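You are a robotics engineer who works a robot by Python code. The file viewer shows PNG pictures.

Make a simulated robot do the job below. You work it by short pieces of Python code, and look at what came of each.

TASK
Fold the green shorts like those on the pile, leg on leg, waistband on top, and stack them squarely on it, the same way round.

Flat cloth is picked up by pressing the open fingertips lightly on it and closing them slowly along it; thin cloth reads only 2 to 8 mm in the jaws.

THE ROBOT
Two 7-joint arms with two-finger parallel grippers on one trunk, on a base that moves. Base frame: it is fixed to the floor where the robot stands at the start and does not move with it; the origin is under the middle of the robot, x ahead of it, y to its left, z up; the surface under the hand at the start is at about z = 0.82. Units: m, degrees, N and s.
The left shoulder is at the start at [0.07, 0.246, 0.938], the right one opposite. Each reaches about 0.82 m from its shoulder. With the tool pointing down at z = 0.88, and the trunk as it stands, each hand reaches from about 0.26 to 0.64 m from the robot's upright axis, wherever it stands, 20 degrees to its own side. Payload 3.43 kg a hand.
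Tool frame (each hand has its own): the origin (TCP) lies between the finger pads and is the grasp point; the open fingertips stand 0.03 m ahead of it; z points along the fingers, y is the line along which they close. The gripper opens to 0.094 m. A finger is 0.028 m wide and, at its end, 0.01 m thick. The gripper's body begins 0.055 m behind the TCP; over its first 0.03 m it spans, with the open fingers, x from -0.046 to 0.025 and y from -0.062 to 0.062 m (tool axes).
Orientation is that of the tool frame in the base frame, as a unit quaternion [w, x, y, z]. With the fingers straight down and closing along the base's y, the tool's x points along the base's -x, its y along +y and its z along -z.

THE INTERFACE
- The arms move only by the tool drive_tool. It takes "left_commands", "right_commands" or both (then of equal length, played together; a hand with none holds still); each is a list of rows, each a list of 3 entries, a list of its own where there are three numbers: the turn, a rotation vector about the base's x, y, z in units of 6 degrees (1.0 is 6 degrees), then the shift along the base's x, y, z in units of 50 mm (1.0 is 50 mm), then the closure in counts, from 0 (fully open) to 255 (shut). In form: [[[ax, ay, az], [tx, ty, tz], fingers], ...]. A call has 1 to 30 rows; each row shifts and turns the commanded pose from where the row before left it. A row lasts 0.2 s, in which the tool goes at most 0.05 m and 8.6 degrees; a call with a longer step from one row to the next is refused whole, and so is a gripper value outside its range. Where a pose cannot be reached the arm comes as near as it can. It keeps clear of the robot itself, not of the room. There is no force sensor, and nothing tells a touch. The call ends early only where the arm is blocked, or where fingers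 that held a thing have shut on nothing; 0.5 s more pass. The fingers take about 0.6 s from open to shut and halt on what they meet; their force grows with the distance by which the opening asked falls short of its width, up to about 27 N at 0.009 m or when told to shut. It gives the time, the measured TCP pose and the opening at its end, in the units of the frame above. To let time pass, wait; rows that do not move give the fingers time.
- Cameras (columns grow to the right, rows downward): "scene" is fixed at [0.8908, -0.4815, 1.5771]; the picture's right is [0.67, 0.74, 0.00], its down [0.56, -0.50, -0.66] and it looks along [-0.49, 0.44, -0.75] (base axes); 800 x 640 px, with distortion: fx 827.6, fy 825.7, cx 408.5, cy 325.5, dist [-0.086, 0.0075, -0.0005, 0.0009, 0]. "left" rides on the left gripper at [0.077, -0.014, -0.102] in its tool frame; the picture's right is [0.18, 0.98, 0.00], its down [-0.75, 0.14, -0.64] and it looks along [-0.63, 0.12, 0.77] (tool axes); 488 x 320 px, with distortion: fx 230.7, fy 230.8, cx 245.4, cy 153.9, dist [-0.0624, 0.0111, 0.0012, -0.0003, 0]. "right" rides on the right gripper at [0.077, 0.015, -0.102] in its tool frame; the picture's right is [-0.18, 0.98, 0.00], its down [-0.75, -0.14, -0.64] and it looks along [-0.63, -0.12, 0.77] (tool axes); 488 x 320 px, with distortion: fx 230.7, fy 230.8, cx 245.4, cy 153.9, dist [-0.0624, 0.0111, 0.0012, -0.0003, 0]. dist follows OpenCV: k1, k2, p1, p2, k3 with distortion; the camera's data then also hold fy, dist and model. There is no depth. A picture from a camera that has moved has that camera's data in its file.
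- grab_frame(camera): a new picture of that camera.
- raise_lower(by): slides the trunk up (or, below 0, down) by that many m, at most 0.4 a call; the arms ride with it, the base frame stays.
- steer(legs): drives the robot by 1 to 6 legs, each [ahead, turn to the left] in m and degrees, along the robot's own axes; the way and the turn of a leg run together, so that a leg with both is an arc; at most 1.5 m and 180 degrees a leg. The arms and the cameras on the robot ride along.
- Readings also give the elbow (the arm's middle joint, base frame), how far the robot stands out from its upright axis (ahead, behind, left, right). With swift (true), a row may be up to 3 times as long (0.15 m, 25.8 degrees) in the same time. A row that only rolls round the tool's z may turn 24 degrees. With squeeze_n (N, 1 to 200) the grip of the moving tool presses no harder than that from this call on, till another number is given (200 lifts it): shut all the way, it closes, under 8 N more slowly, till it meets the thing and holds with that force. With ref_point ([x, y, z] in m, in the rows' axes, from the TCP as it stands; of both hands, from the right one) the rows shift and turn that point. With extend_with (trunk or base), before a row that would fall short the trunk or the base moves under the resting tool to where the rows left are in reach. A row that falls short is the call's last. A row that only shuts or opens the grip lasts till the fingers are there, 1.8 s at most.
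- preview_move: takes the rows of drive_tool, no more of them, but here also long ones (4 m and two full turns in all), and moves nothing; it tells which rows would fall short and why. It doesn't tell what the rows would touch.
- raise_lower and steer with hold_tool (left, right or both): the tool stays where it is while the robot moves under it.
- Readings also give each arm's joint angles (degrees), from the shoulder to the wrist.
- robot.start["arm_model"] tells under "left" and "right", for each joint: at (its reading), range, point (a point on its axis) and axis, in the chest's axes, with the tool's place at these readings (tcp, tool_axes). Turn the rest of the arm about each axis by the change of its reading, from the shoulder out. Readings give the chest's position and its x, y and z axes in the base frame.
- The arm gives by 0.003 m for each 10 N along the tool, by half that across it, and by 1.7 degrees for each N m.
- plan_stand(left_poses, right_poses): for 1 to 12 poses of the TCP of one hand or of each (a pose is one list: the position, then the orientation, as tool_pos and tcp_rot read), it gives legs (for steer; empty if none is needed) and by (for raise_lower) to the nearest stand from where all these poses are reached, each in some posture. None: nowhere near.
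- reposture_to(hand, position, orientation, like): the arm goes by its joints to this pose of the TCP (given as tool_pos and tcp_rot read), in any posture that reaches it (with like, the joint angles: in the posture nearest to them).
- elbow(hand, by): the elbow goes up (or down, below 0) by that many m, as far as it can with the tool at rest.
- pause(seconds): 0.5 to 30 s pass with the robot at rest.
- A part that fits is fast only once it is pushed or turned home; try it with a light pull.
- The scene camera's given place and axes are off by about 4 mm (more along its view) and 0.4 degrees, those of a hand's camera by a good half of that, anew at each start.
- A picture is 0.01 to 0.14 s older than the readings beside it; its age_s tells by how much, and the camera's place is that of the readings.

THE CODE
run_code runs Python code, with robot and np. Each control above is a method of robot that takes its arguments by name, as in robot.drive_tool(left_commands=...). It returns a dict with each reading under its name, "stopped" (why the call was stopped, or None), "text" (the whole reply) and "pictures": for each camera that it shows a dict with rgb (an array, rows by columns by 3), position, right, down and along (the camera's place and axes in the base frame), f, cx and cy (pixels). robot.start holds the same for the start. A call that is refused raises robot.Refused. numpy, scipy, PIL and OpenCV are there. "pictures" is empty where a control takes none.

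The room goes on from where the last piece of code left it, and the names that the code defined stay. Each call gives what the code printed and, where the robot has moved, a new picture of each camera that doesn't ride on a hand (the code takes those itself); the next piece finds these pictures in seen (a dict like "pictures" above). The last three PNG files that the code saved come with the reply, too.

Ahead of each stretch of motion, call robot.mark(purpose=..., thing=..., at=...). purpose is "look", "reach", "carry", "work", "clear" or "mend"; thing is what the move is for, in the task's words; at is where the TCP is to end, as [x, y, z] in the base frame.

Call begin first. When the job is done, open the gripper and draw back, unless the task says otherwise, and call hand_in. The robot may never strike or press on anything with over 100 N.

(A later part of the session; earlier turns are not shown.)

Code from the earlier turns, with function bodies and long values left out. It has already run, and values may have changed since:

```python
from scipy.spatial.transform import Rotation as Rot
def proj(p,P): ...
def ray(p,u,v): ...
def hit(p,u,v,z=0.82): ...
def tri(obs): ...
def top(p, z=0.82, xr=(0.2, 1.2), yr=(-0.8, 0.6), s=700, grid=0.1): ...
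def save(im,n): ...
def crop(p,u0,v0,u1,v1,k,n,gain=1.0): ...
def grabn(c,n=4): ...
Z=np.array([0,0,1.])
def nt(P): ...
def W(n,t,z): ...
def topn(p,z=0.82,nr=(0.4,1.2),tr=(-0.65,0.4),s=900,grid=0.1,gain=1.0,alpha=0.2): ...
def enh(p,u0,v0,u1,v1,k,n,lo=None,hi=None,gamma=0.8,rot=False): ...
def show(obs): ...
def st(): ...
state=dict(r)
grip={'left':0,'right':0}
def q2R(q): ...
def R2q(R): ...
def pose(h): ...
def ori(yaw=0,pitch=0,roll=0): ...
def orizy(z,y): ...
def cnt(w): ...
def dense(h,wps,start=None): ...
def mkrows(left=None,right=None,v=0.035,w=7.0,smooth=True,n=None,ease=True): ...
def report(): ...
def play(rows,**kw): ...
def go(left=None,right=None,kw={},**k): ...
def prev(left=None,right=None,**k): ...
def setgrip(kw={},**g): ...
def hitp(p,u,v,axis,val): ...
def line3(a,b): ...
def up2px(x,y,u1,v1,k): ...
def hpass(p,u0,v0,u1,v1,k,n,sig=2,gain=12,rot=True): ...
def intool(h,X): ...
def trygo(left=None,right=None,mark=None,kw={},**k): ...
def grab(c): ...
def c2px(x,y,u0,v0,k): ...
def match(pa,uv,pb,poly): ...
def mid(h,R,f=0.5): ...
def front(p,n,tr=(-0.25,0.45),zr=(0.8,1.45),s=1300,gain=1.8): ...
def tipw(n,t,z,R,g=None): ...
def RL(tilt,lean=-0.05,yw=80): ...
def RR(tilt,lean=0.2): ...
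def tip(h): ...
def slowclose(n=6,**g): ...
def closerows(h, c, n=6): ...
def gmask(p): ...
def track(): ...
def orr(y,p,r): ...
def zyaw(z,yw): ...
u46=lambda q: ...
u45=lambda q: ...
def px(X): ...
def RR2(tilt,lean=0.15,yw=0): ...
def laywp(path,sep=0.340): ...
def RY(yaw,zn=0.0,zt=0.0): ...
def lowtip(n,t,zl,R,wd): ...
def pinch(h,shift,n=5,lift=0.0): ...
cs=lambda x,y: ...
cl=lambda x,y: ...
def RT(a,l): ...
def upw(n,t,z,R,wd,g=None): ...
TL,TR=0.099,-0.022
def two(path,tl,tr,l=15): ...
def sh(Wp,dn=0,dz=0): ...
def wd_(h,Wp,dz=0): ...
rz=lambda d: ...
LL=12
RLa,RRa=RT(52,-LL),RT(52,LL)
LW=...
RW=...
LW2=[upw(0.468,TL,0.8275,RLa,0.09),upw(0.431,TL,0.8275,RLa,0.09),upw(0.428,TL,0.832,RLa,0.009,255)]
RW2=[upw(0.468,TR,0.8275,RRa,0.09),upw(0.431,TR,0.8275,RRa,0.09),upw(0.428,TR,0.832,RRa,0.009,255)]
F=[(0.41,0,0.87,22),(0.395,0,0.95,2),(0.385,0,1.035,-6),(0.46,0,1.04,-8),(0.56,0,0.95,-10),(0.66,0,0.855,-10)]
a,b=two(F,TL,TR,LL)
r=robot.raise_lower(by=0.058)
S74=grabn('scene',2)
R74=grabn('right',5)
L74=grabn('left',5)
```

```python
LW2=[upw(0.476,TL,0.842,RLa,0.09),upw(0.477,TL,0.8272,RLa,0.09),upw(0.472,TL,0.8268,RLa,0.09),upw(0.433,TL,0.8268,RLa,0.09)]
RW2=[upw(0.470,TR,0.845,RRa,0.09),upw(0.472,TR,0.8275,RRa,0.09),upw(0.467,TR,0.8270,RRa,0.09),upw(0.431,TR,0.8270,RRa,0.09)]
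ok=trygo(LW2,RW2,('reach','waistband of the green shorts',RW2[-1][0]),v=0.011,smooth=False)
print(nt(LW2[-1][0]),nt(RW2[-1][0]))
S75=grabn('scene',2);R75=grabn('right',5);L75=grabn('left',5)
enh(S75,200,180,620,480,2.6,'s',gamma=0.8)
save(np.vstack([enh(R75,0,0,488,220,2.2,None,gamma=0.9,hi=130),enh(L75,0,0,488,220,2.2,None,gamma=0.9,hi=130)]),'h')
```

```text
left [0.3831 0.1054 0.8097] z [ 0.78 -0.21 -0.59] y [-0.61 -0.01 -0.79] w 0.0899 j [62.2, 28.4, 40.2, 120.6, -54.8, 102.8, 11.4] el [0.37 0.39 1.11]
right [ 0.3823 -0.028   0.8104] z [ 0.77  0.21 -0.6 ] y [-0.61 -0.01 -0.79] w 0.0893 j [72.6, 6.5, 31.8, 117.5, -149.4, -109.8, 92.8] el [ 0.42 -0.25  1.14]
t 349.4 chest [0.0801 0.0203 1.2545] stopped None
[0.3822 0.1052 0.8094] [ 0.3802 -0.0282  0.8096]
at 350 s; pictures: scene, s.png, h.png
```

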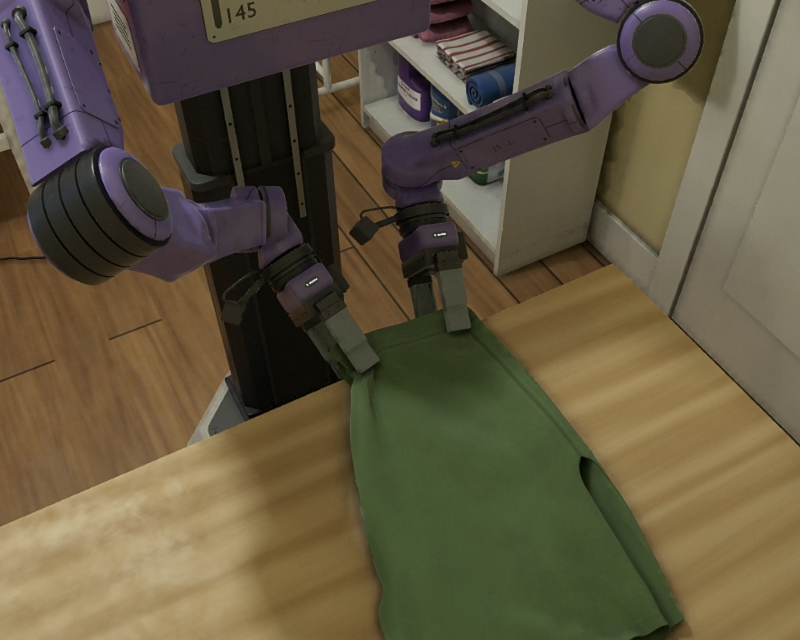

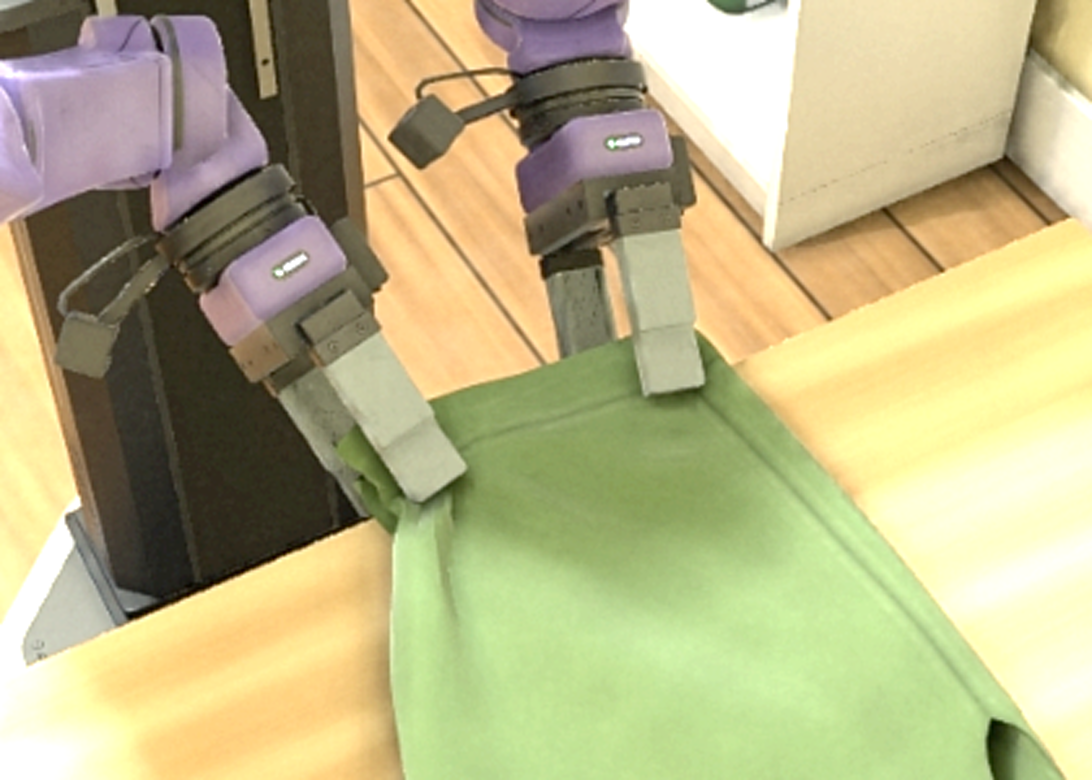

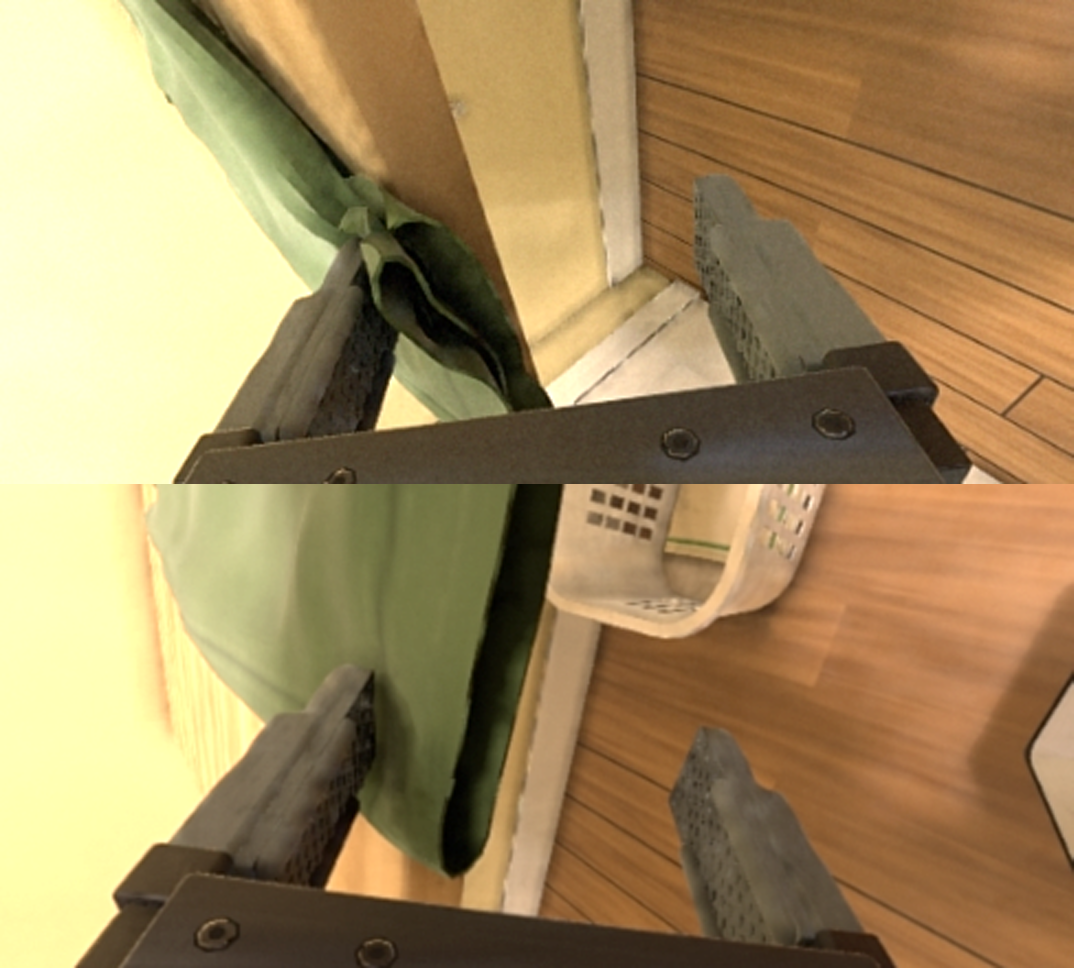

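```python
def closeup(targets,n=7):
    rows={}
    for h,Pt in targets.items():
        d=(Pt-pose(h)[0])/n/0.05;gs=np.r_[grip[h],np.linspace(grip[h],240,n+1)[1:]]
        rows[h]=[[[0,0,0],list(d),float(round(gs[i]))] for i in range(n)]+[[[0,0,0],[0,0,0.002],float(round(gs[n]))],[[0,0,0],[0,0,-0.002],255.0],[[0,0,0],[0,0,0.002],255.0]]
    return rows
tg={'left':upw(0.428,TL,0.833,RLa,0.009)[0],'right':upw(0.427,TR,0.833,RRa,0.009)[0]}
robot.mark(purpose='reach',thing='waistband of the green shorts',at=[float(x) for x in tg['right']])
play(closeup(tg))
S76=grabn('scene',3);R76=grabn('right',5);L76=grabn('left',5)
save(topn(S76,0.832,(0.36,0.92),(-0.22,0.2),1700,0.05,2.2),'t')
save(np.vstack([enh(R76,0,0,488,220,2.2,None,gamma=0.9,hi=130),enh(L76,0,0,488,220,2.2,None,gamma=0.9,hi=130)]),'h');print(nt(tip('left')),nt(tip('right')))
```

```text
left [0.4007 0.1054 0.847 ] z [ 0.77 -0.21 -0.6 ] y [-0.61 -0.01 -0.79] w 0.0069 j [67.7, 31.9, 42.2, 127.0, -50.6, 101.7, 8.2] el [0.38 0.4  1.14]
right [ 0.3996 -0.0285  0.8469] z [ 0.77  0.2  -0.6 ] y [-0.62 -0.   -0.79] w 0.0073 j [79.5, 8.8, 34.0, 123.6, -146.8, -108.3, 90.6] el [ 0.43 -0.26  1.18]
t 352.2 chest [0.08   0.0204 1.2546] stopped None
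[0.4239 0.0991 0.8291] [ 0.4227 -0.0224  0.8288]
at 352 s; pictures: scene, t.png, h.png
```

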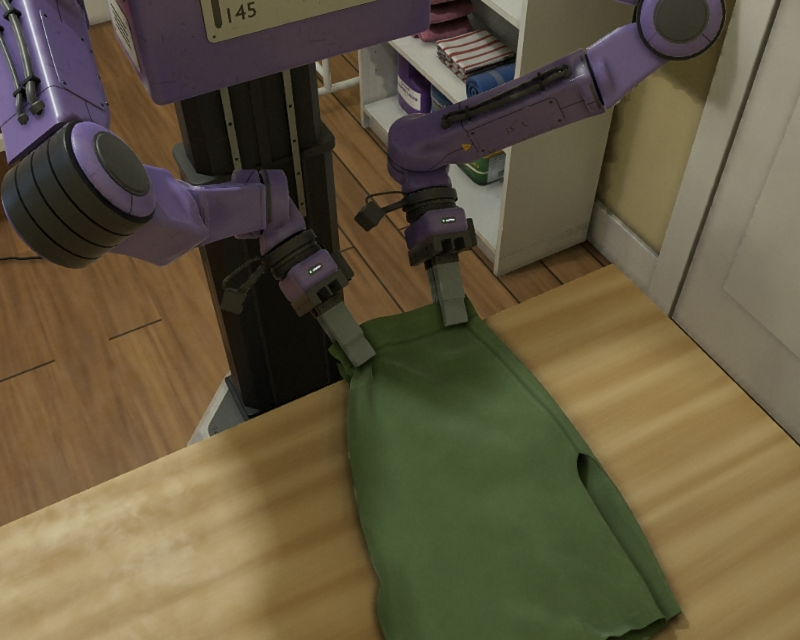

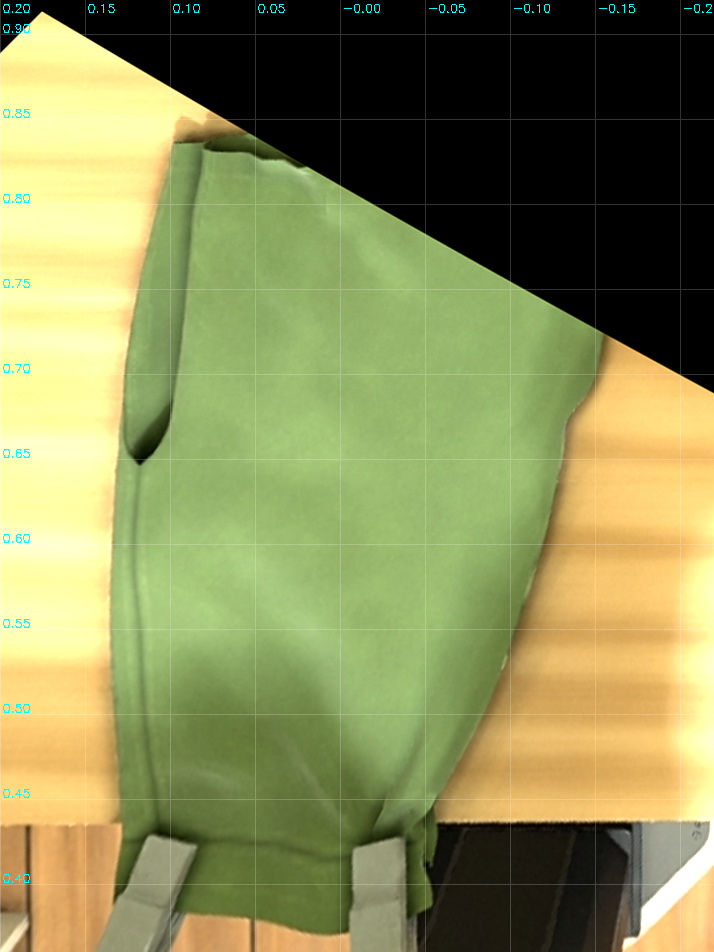

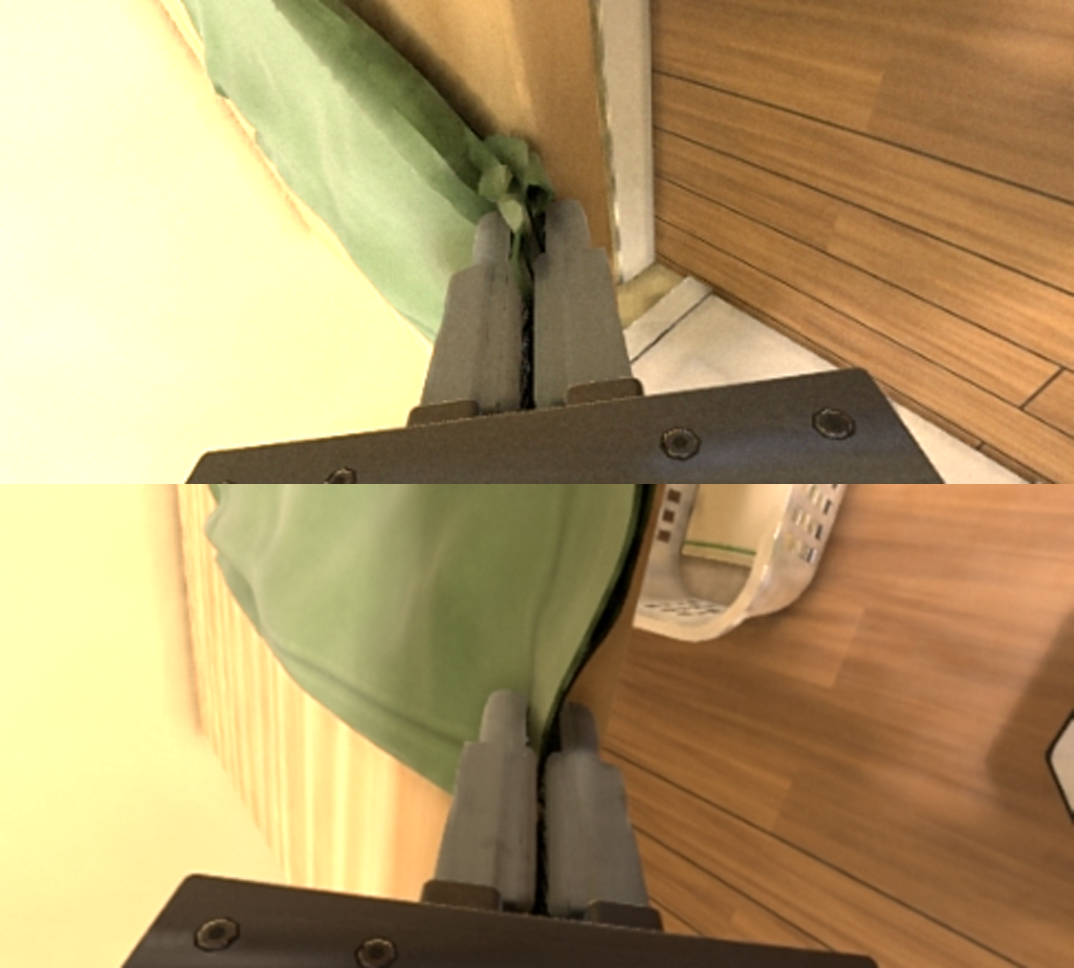

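```python
F=[(0.412,0,0.868,25),(0.39,0,0.95,3),(0.365,0,1.045,-8)]
a,b=two(F,TL,TR,LL)
ok=trygo(a,b,('work','green shorts: fold the waistband over the legs',b[-1][0]),v=0.022,w=6)
S77=grabn('scene',3);R77=grabn('right',4);L77=grabn('left',4)
save(topn(S77,0.828,(0.36,0.80),(-0.22,0.25),1900,0.05,2.2),'t')
save(np.vstack([enh(R77,0,0,488,220,2.2,None,gamma=0.9,hi=130),enh(L77,0,0,488,220,2.2,None,gamma=0.9,hi=130)]),'h');print(nt(tip('left')),nt(tip('right')))
```

```text
left [0.3696 0.1051 1.0741] z [-0.14 -0.21 -0.97] y [-0.99  0.    0.14] w 0.0069 j [101.5, 52.2, 80.4, 140.0, 77.8, 86.5, -28.9] el [0.35 0.48 1.29]
right [ 0.3693 -0.0281  1.074 ] z [-0.14  0.21 -0.97] y [-0.99  0.    0.14] w 0.0072 j [132.0, 32.4, 55.6, 135.8, -43.2, -57.7, 6.8] el [ 0.35 -0.36  1.41]
t 355.6 chest [0.0803 0.0204 1.2538] stopped None
[0.3655 0.0988 1.045 ] [ 0.3652 -0.0219  1.0449]
at 356 s; pictures: scene, t.png, h.png
```

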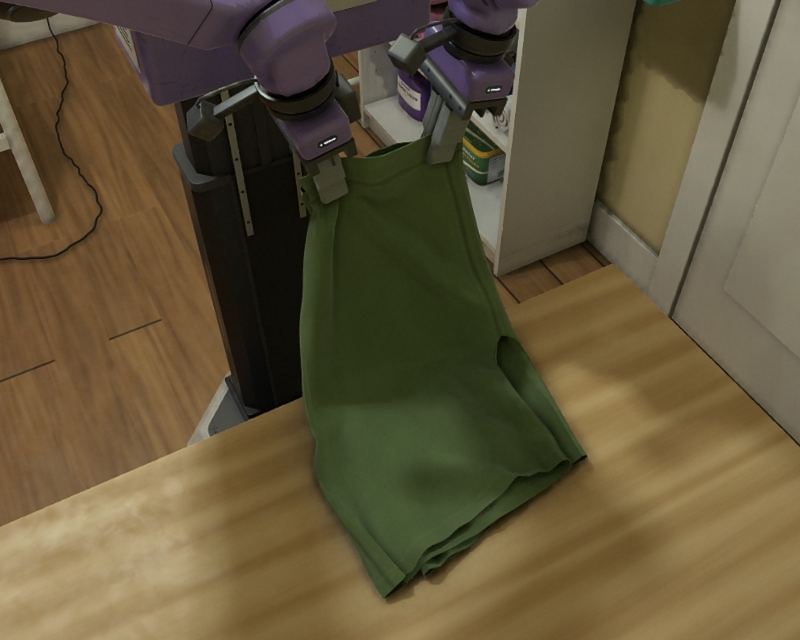

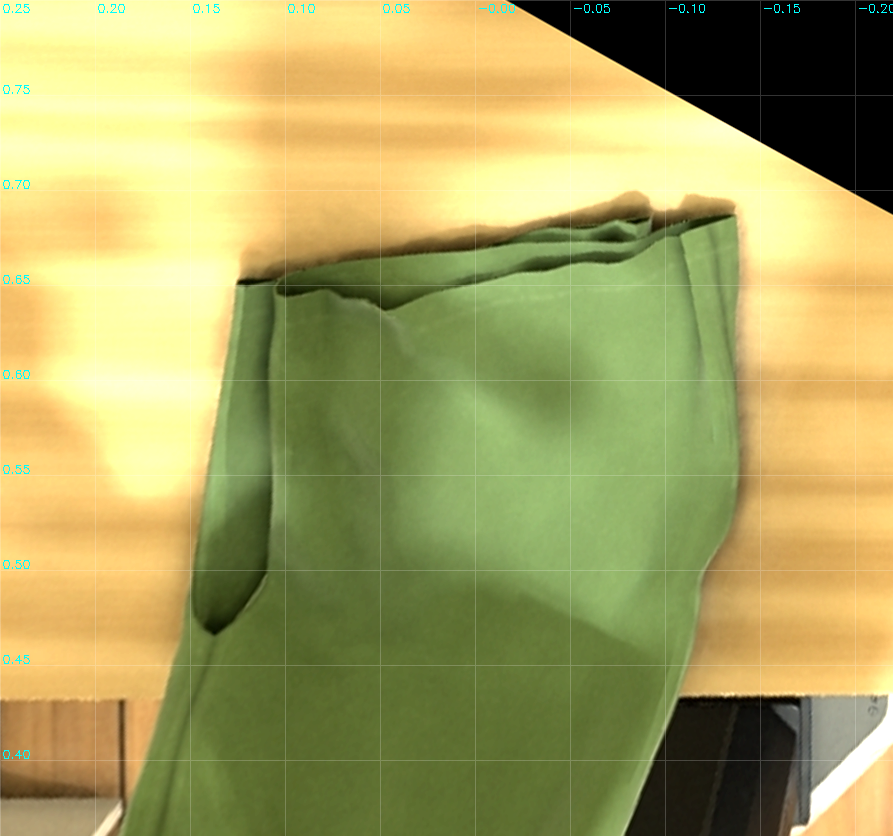

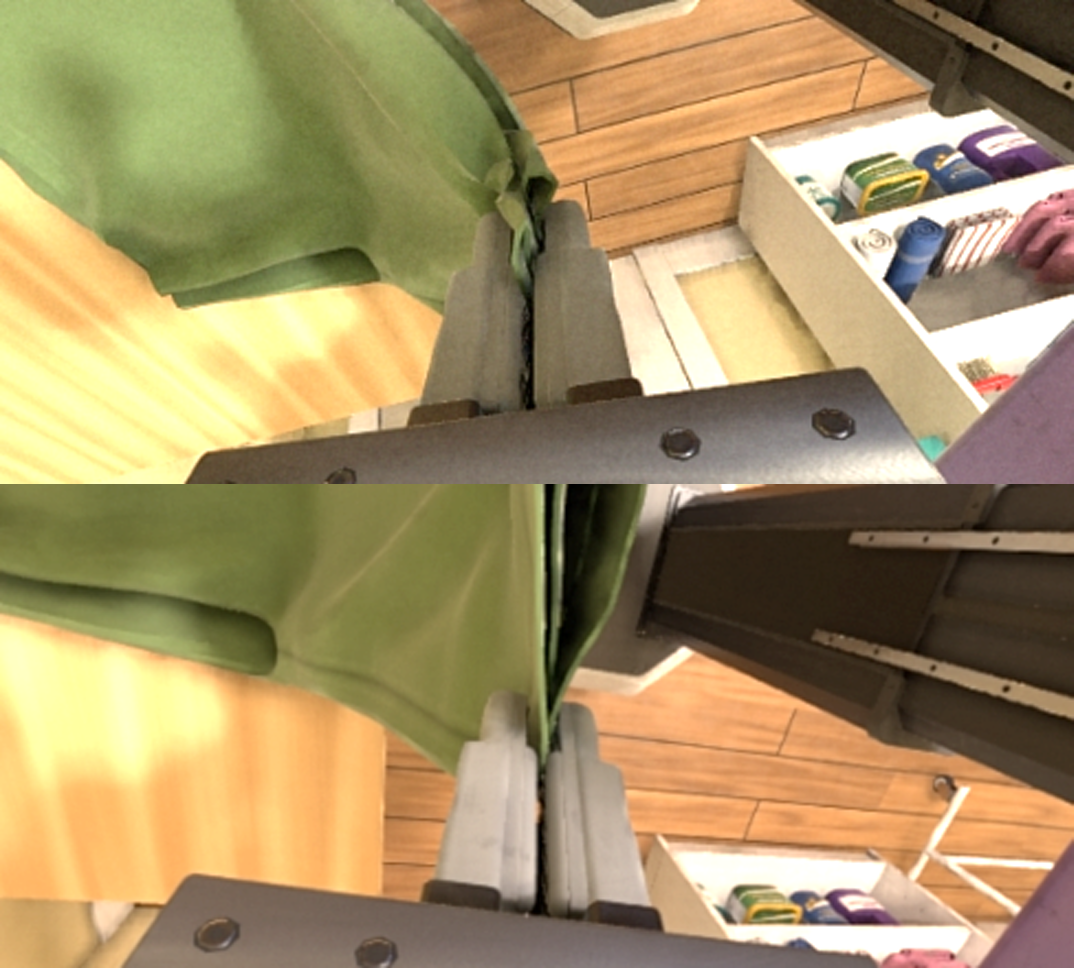

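```python
S77=grabn('scene',8)
enh(S77,360,500,500,620,8,'s',gamma=0.75)
enh(S77,460,420,600,540,8,'s2',gamma=0.75);
```

```text
at 356 s; pictures: s.png, s2.png
```

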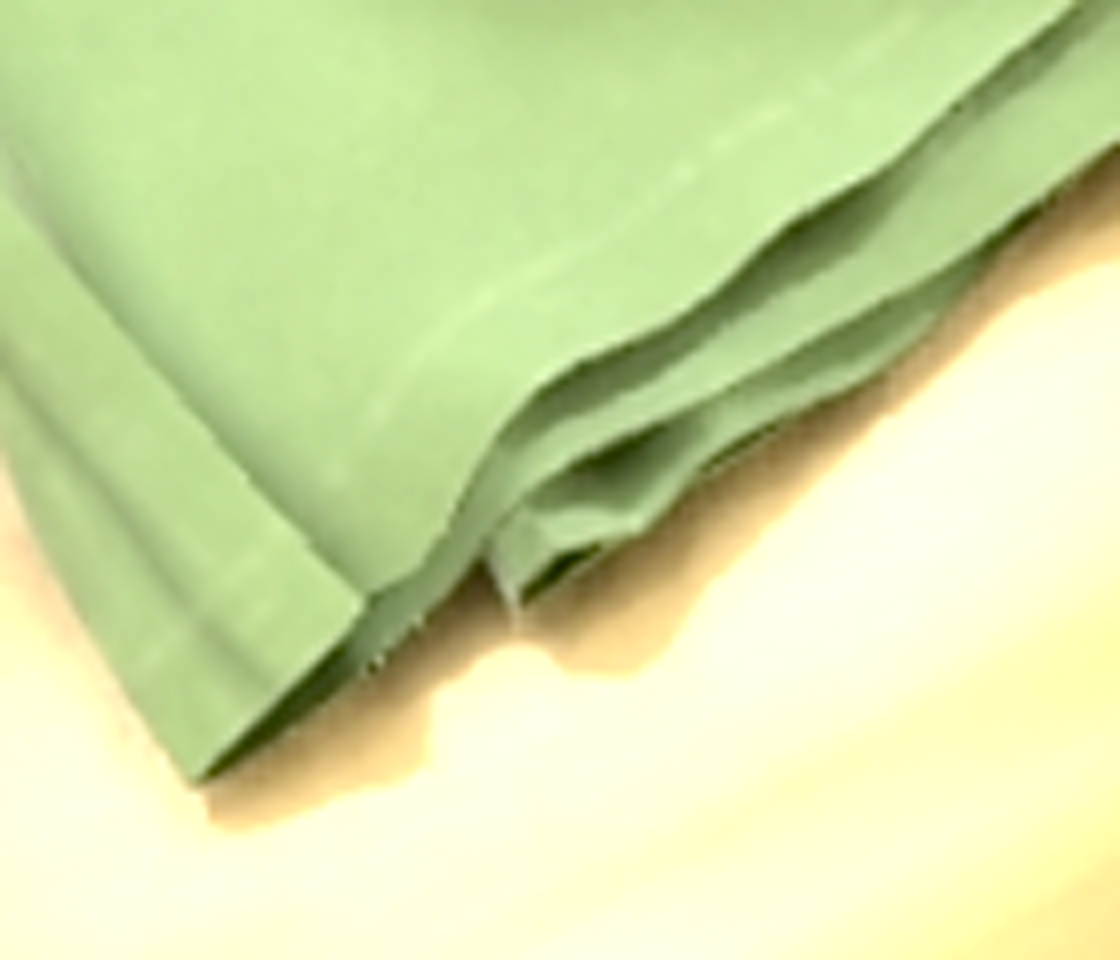

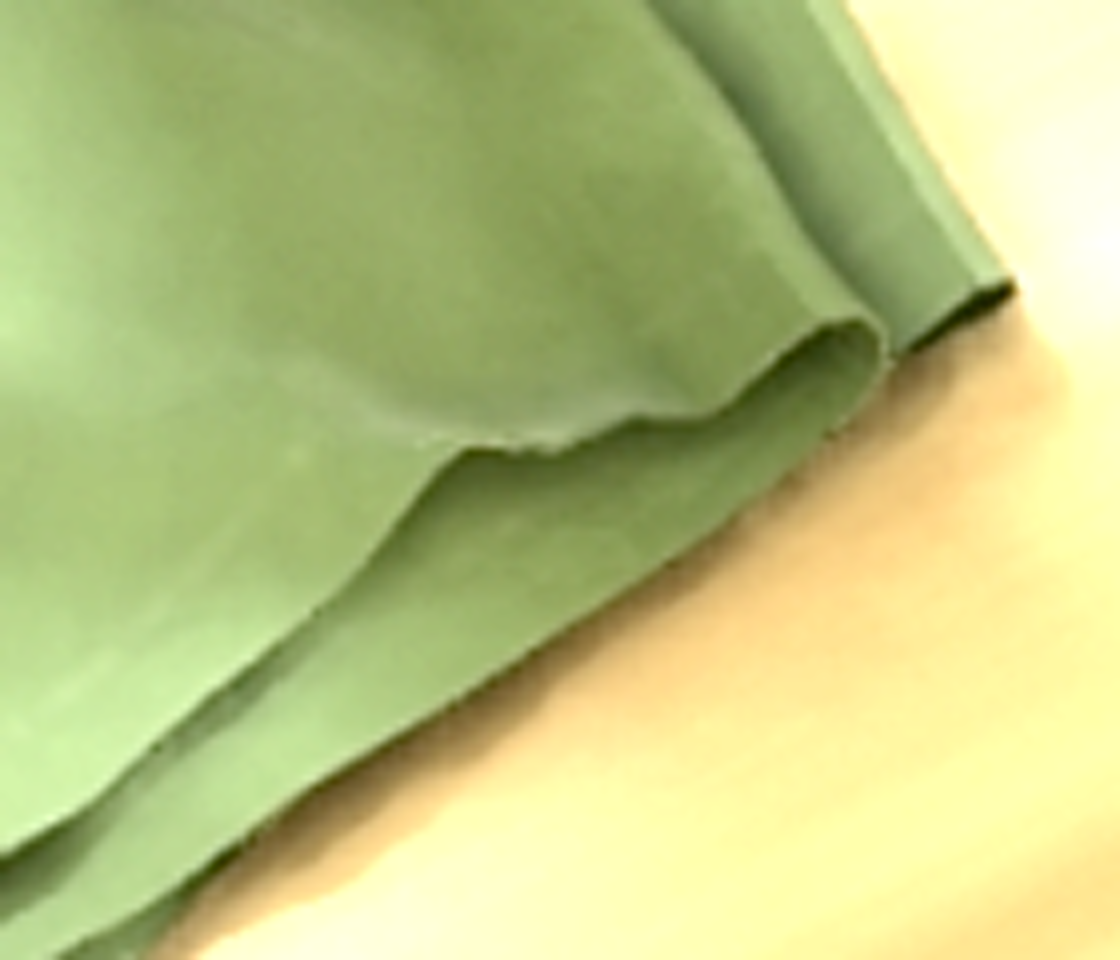

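```python
def twoy(n_,tc,z_,a,yaw,l=12,sep=0.121):
    Q=Rot.from_rotvec(Z*np.radians(yaw));s,c=np.sin(np.radians(yaw)),np.cos(np.radians(yaw))
    return tipw(n_-s*sep/2,tc+c*sep/2,z_,Q*RT(a,-l),255),tipw(n_+s*sep/2,tc-c*sep/2,z_,Q*RT(a,l),255)
def pathy(P,**k):
    x=[twoy(*p,**k) for p in P];return [a for a,b in x],[b for a,b in x]
a,b=pathy([(0.328,0.066,1.056,-17,-6)])
ok=trygo(a,b,('work','green shorts: fold the waistband over the legs',b[-1][0]),v=0.014,w=4)
S78=grabn('scene',3)
save(topn(S78,0.828,(0.36,0.80),(-0.22,0.25),1900,0.05,2.2),'t')
```

```text
left [0.344  0.1315 1.0834] z [-0.31 -0.18 -0.93] y [-0.95  0.1   0.3 ] w 0.0069 j [102.0, 57.1, 79.8, 140.3, 86.3, 92.4, -41.8] el [0.33 0.49 1.29]
right [ 3.2960e-01 -1.0000e-03  1.0843e+00] z [-0.26  0.24 -0.94] y [-0.95  0.1   0.29] w 0.0072 j [129.7, 28.7, 60.1, 135.5, -34.1, -56.5, 12.7] el [ 0.36 -0.34  1.41]
t 357.3 chest [0.0801 0.0204 1.2555] stopped None
at 358 s; pictures: scene, t.png
```

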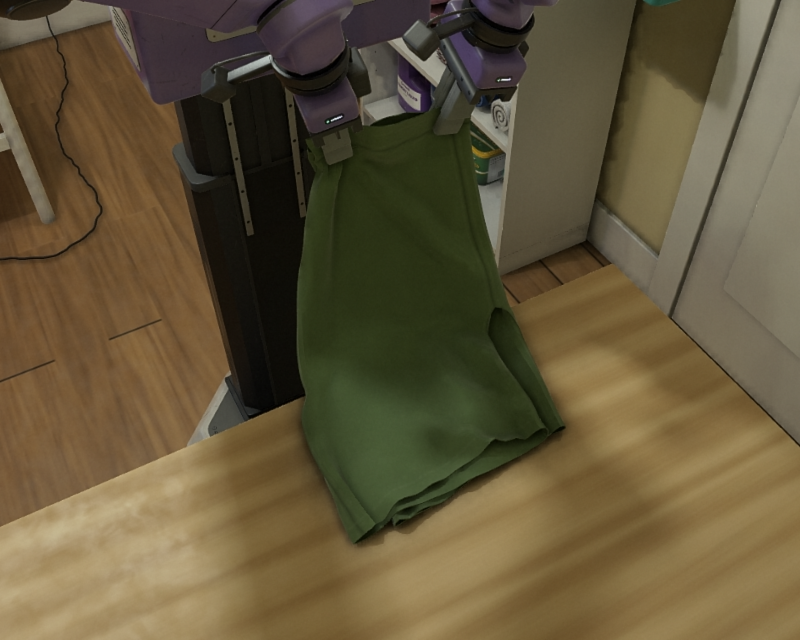

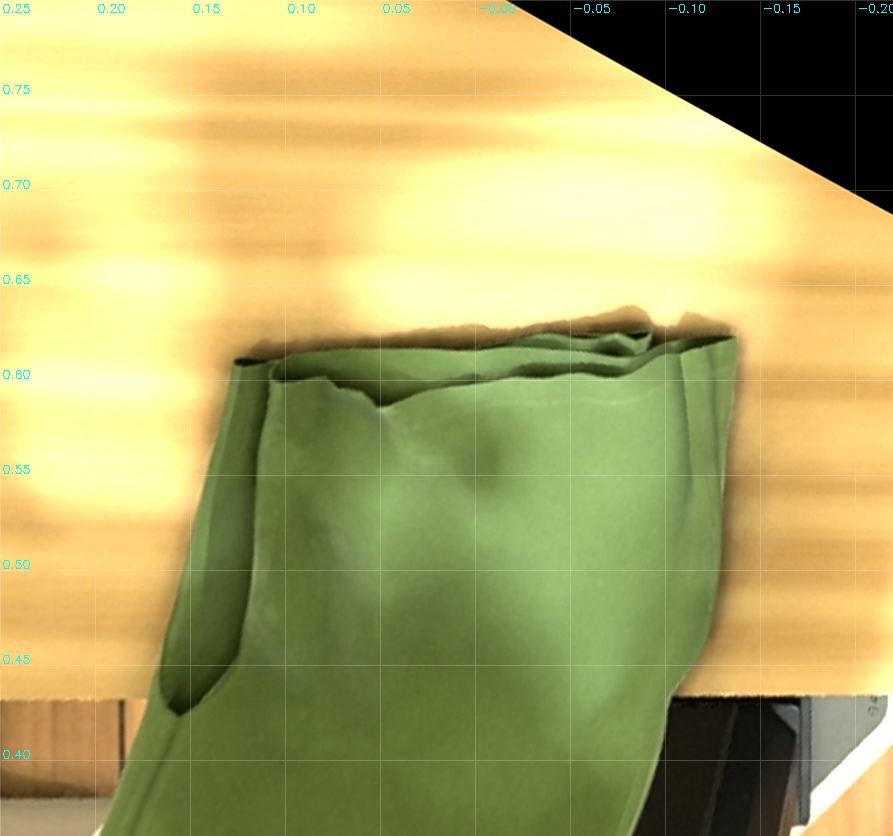

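```python
a,b=pathy([(0.425,0.066,1.052,-14,-2),(0.50,0.066,0.997,-13,0),(0.58,0.066,0.922,-13,0),(0.652,0.066,0.855,-12,0)])
ok=trygo(a,b,('work','green shorts: fold the waistband over the legs',b[-1][0]),v=0.022,w=5)
S79=grabn('scene',3);R79=grabn('right',4);L79=grabn('left',4)
save(topn(S79,0.84,(0.36,0.80),(-0.22,0.25),1900,0.05,2.2),'t')
save(np.vstack([enh(R79,0,0,488,220,2.2,None,gamma=0.9,hi=130),enh(L79,0,0,488,220,2.2,None,gamma=0.9,hi=130)]),'h');print(nt(tip('left')),nt(tip('right')))
```

```text
left [0.6572 0.1325 0.884 ] z [-0.21 -0.21 -0.96] y [-0.98  0.    0.21] w 0.0069 j [79.1, 18.7, 73.0, 53.5, 87.4, 84.2, -83.5] el [0.43 0.33 1.19]
right [ 0.6574 -0.0009  0.8833] z [-0.2   0.21 -0.96] y [-0.98 -0.    0.21] w 0.0072 j [82.0, -0.3, 59.2, 38.8, -29.0, -80.6, -36.5] el [ 0.43 -0.2   1.2 ]
t 364.3 chest [0.0799 0.0205 1.2541] stopped None
[0.651  0.1262 0.8553] [0.6512 0.0054 0.8546]
at 364 s; pictures: scene, t.png, h.png
```

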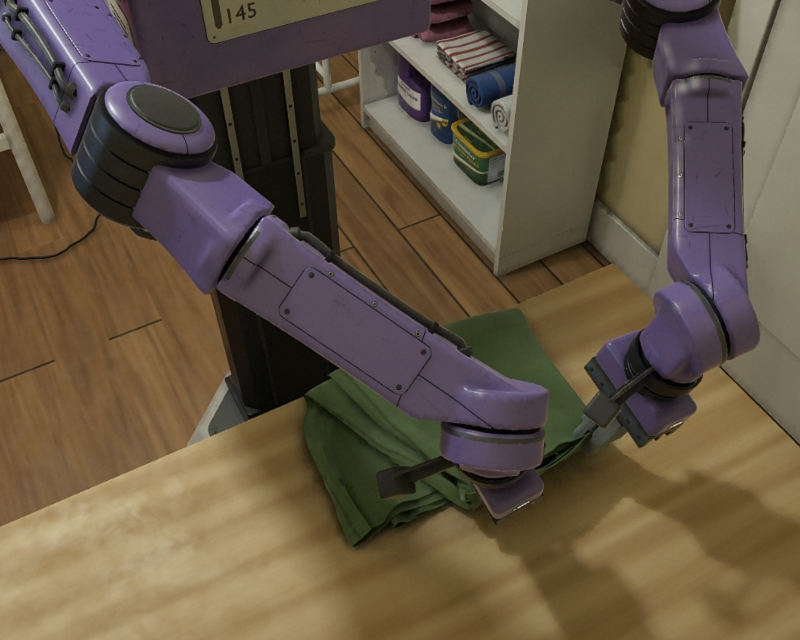

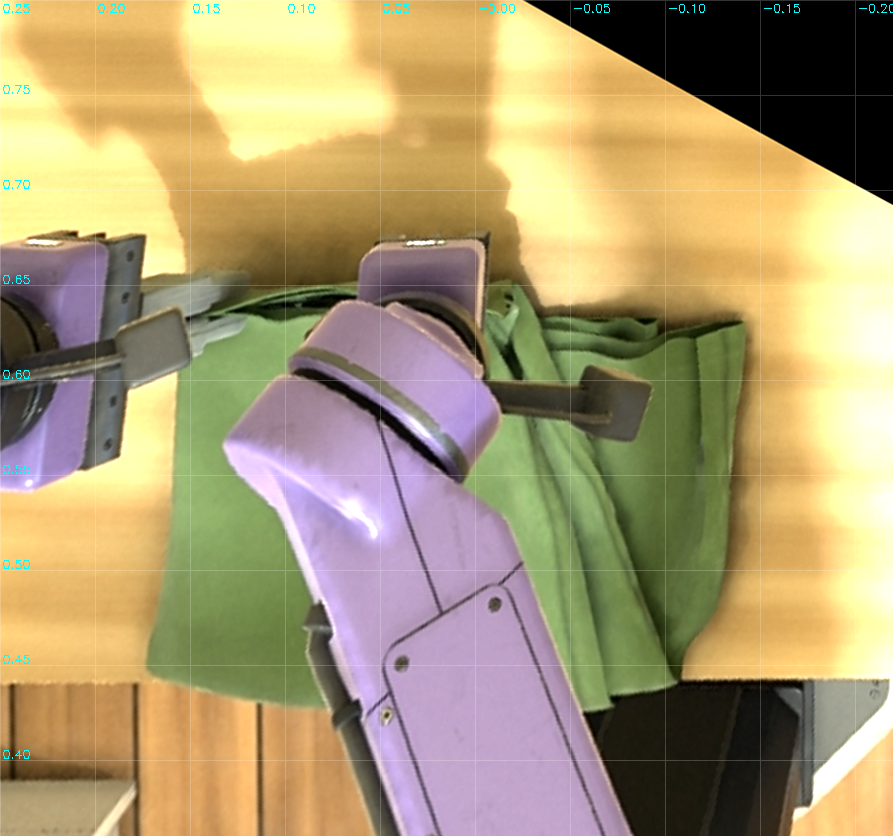

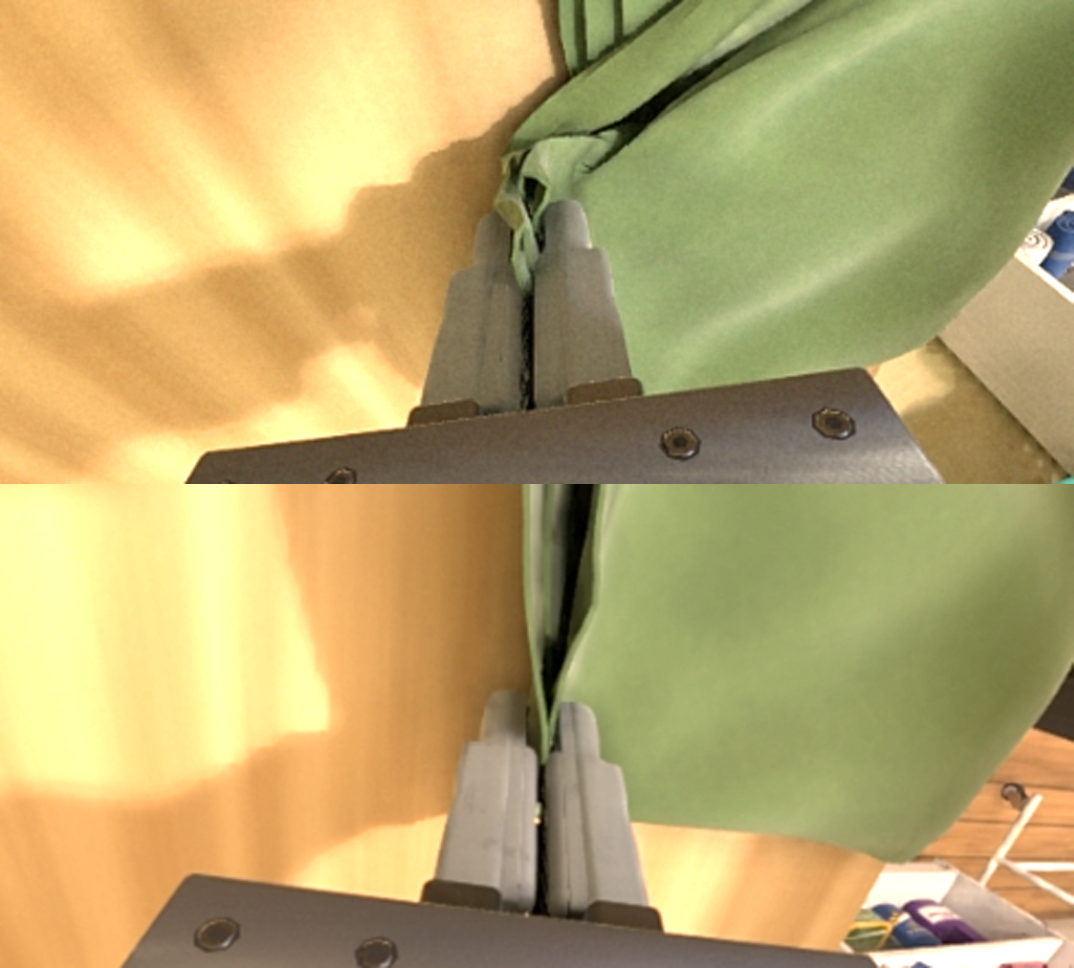

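```python
def setg(Wp,ws): return [(p,R,cnt(w)) for (p,R,g),w in zip(Wp,ws)]
a,b=pathy([(0.652,0.066,0.851,-12,0),(0.674,0.066,0.853,-5,0),(0.700,0.066,0.868,3,0),(0.695,0.066,0.91,5,0)])
a=setg(a,(0.02,0.022,0.024,0.03));b=setg(b,(0.02,0.022,0.024,0.03))
robot.mark(purpose='clear',thing='waistband of the green shorts',at=[float(x) for x in b[-1][0]])
prev(a,b,v=0.015,w=5)
play(mkrows(a[:1],b[:1],n=3,ease=False))
a2=[tipw(0.55,0.14,0.96,RT(12,-10),cnt(0.06)),tipw(0.455,0.15,0.92,RT(22,-8),cnt(0.085))];b2=[tipw(0.55,-0.06,0.96,RT(12,10),cnt(0.06)),tipw(0.455,-0.08,0.92,RT(22,8),cnt(0.085))]
trygo(a[1:],b[1:],None,v=0.015,w=5)
S80=grabn('scene',3);R80=grabn('right',4);L80=grabn('left',4)
save(np.vstack([enh(R80,0,0,488,220,2.2,None,gamma=0.9,hi=130),enh(L80,0,0,488,220,2.2,None,gamma=0.9,hi=130)]),'h')
```

```text
8 every row is in reach
left [0.6583 0.1328 0.8799] z [-0.19 -0.21 -0.96] y [-0.98 -0.    0.2 ] w 0.02 j [78.8, 18.8, 73.0, 53.7, 87.0, 83.0, -82.8] el [0.43 0.33 1.19]
right [ 6.589e-01 -4.000e-04  8.802e-01] z [-0.2   0.21 -0.96] y [-0.98  0.    0.21] w 0.0204 j [81.3, -1.1, 59.2, 37.2, -28.9, -80.9, -37.0] el [ 0.43 -0.2   1.2 ]
t 365.3 chest [0.0801 0.0204 1.2541] stopped None
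left [0.6926 0.133  0.9391] z [ 0.08 -0.21 -0.97] y [-1.   -0.   -0.08] w 0.0291 j [85.5, 26.2, 74.2, 68.4, 80.0, 71.2, -70.4] el [0.42 0.37 1.23]
right [ 0.6924 -0.0014  0.9387] z [ 0.08  0.21 -0.97] y [-1.    0.   -0.09] w 0.0302 j [94.0, 6.5, 55.6, 58.1, -43.8, -61.3, -32.8] el [ 0.44 -0.24  1.26]
t 367.5 chest [0.0802 0.0205 1.2555] stopped None
at 368 s; pictures: scene, h.png
```

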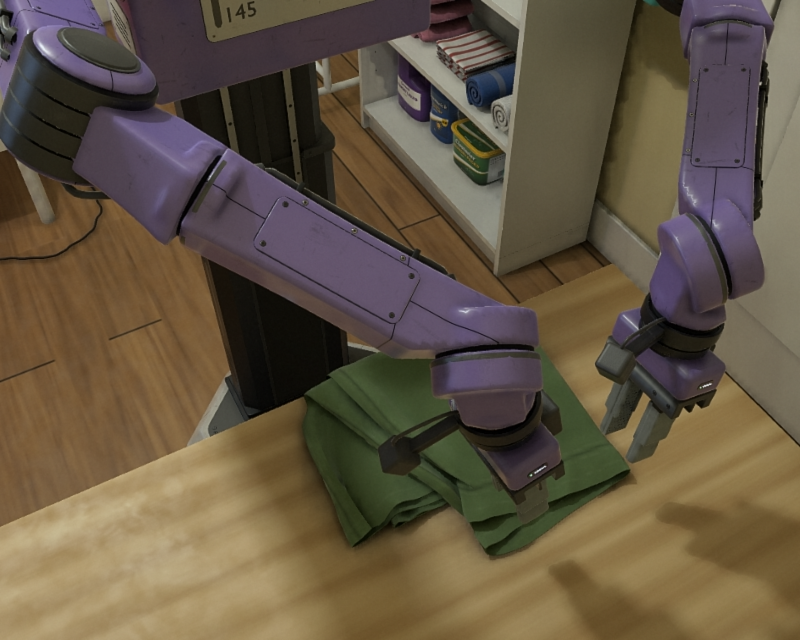

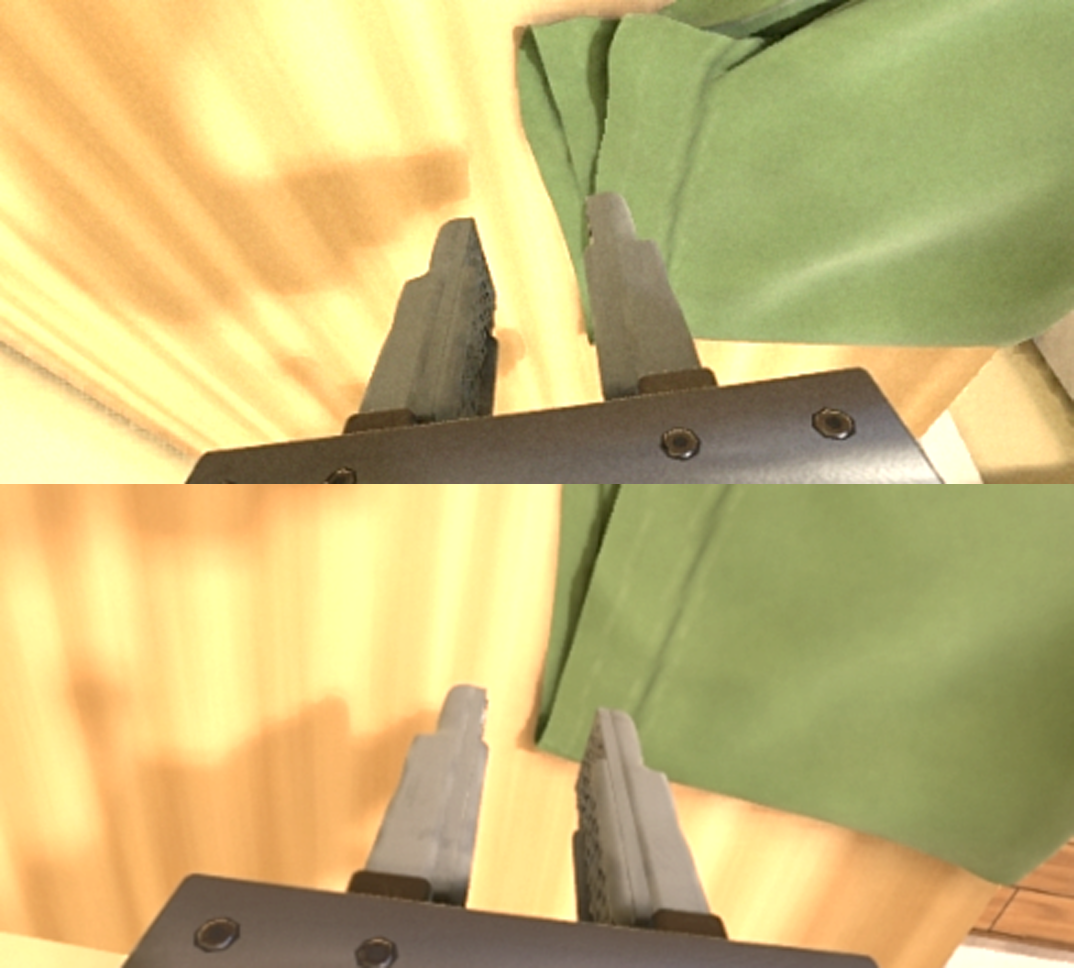

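```python
TL,TR=0.135,-0.045
RLb,RRb=RT(52,-3),RT(52,6)
a=[tipw(0.56,0.132,0.95,RT(10,-6),cnt(0.06)),tipw(0.445,TL,0.925,RT(18,-3),cnt(0.085)),upw(0.432,TL,0.885,RLb,0.09)]
b=[tipw(0.56,-0.02,0.95,RT(10,8),cnt(0.06)),tipw(0.445,TR,0.925,RT(18,6),cnt(0.085)),upw(0.432,TR,0.885,RRb,0.09)]
trygo(a,b,('reach','cross fold of the green shorts',b[-1][0]),v=0.035,w=7)
S81=grabn('scene',5);R81=grabn('right',4);L81=grabn('left',4)
enh(S81,270,270,670,580,2.8,'s',gamma=0.85)
save(topn(S81,0.84,(0.38,0.78),(-0.2,0.25),2200,0.05,2.2),'t')
save(np.vstack([enh(R81,0,0,488,220,2.2,None,gamma=0.9,hi=130),enh(L81,0,0,488,220,2.2,None,gamma=0.9,hi=130)]),'h')
```

```text
left [0.3807 0.1365 0.8685] z [ 0.79 -0.05 -0.61] y [-0.61  0.   -0.79] w 0.089 j [79.9, 18.1, 31.4, 133.0, -43.9, 122.3, 11.8] el [0.42 0.34 1.18]
right [ 0.3808 -0.0473  0.868 ] z [ 0.79  0.1  -0.61] y [-0.61 -0.   -0.79] w 0.0883 j [91.5, -10.5, 27.8, 128.8, -122.8, -115.0, 113.3] el [ 0.43 -0.16  1.24]
t 371.0 chest [0.0799 0.0208 1.255 ] stopped None
at 371 s; pictures: scene, s.png, t.png, h.png
```

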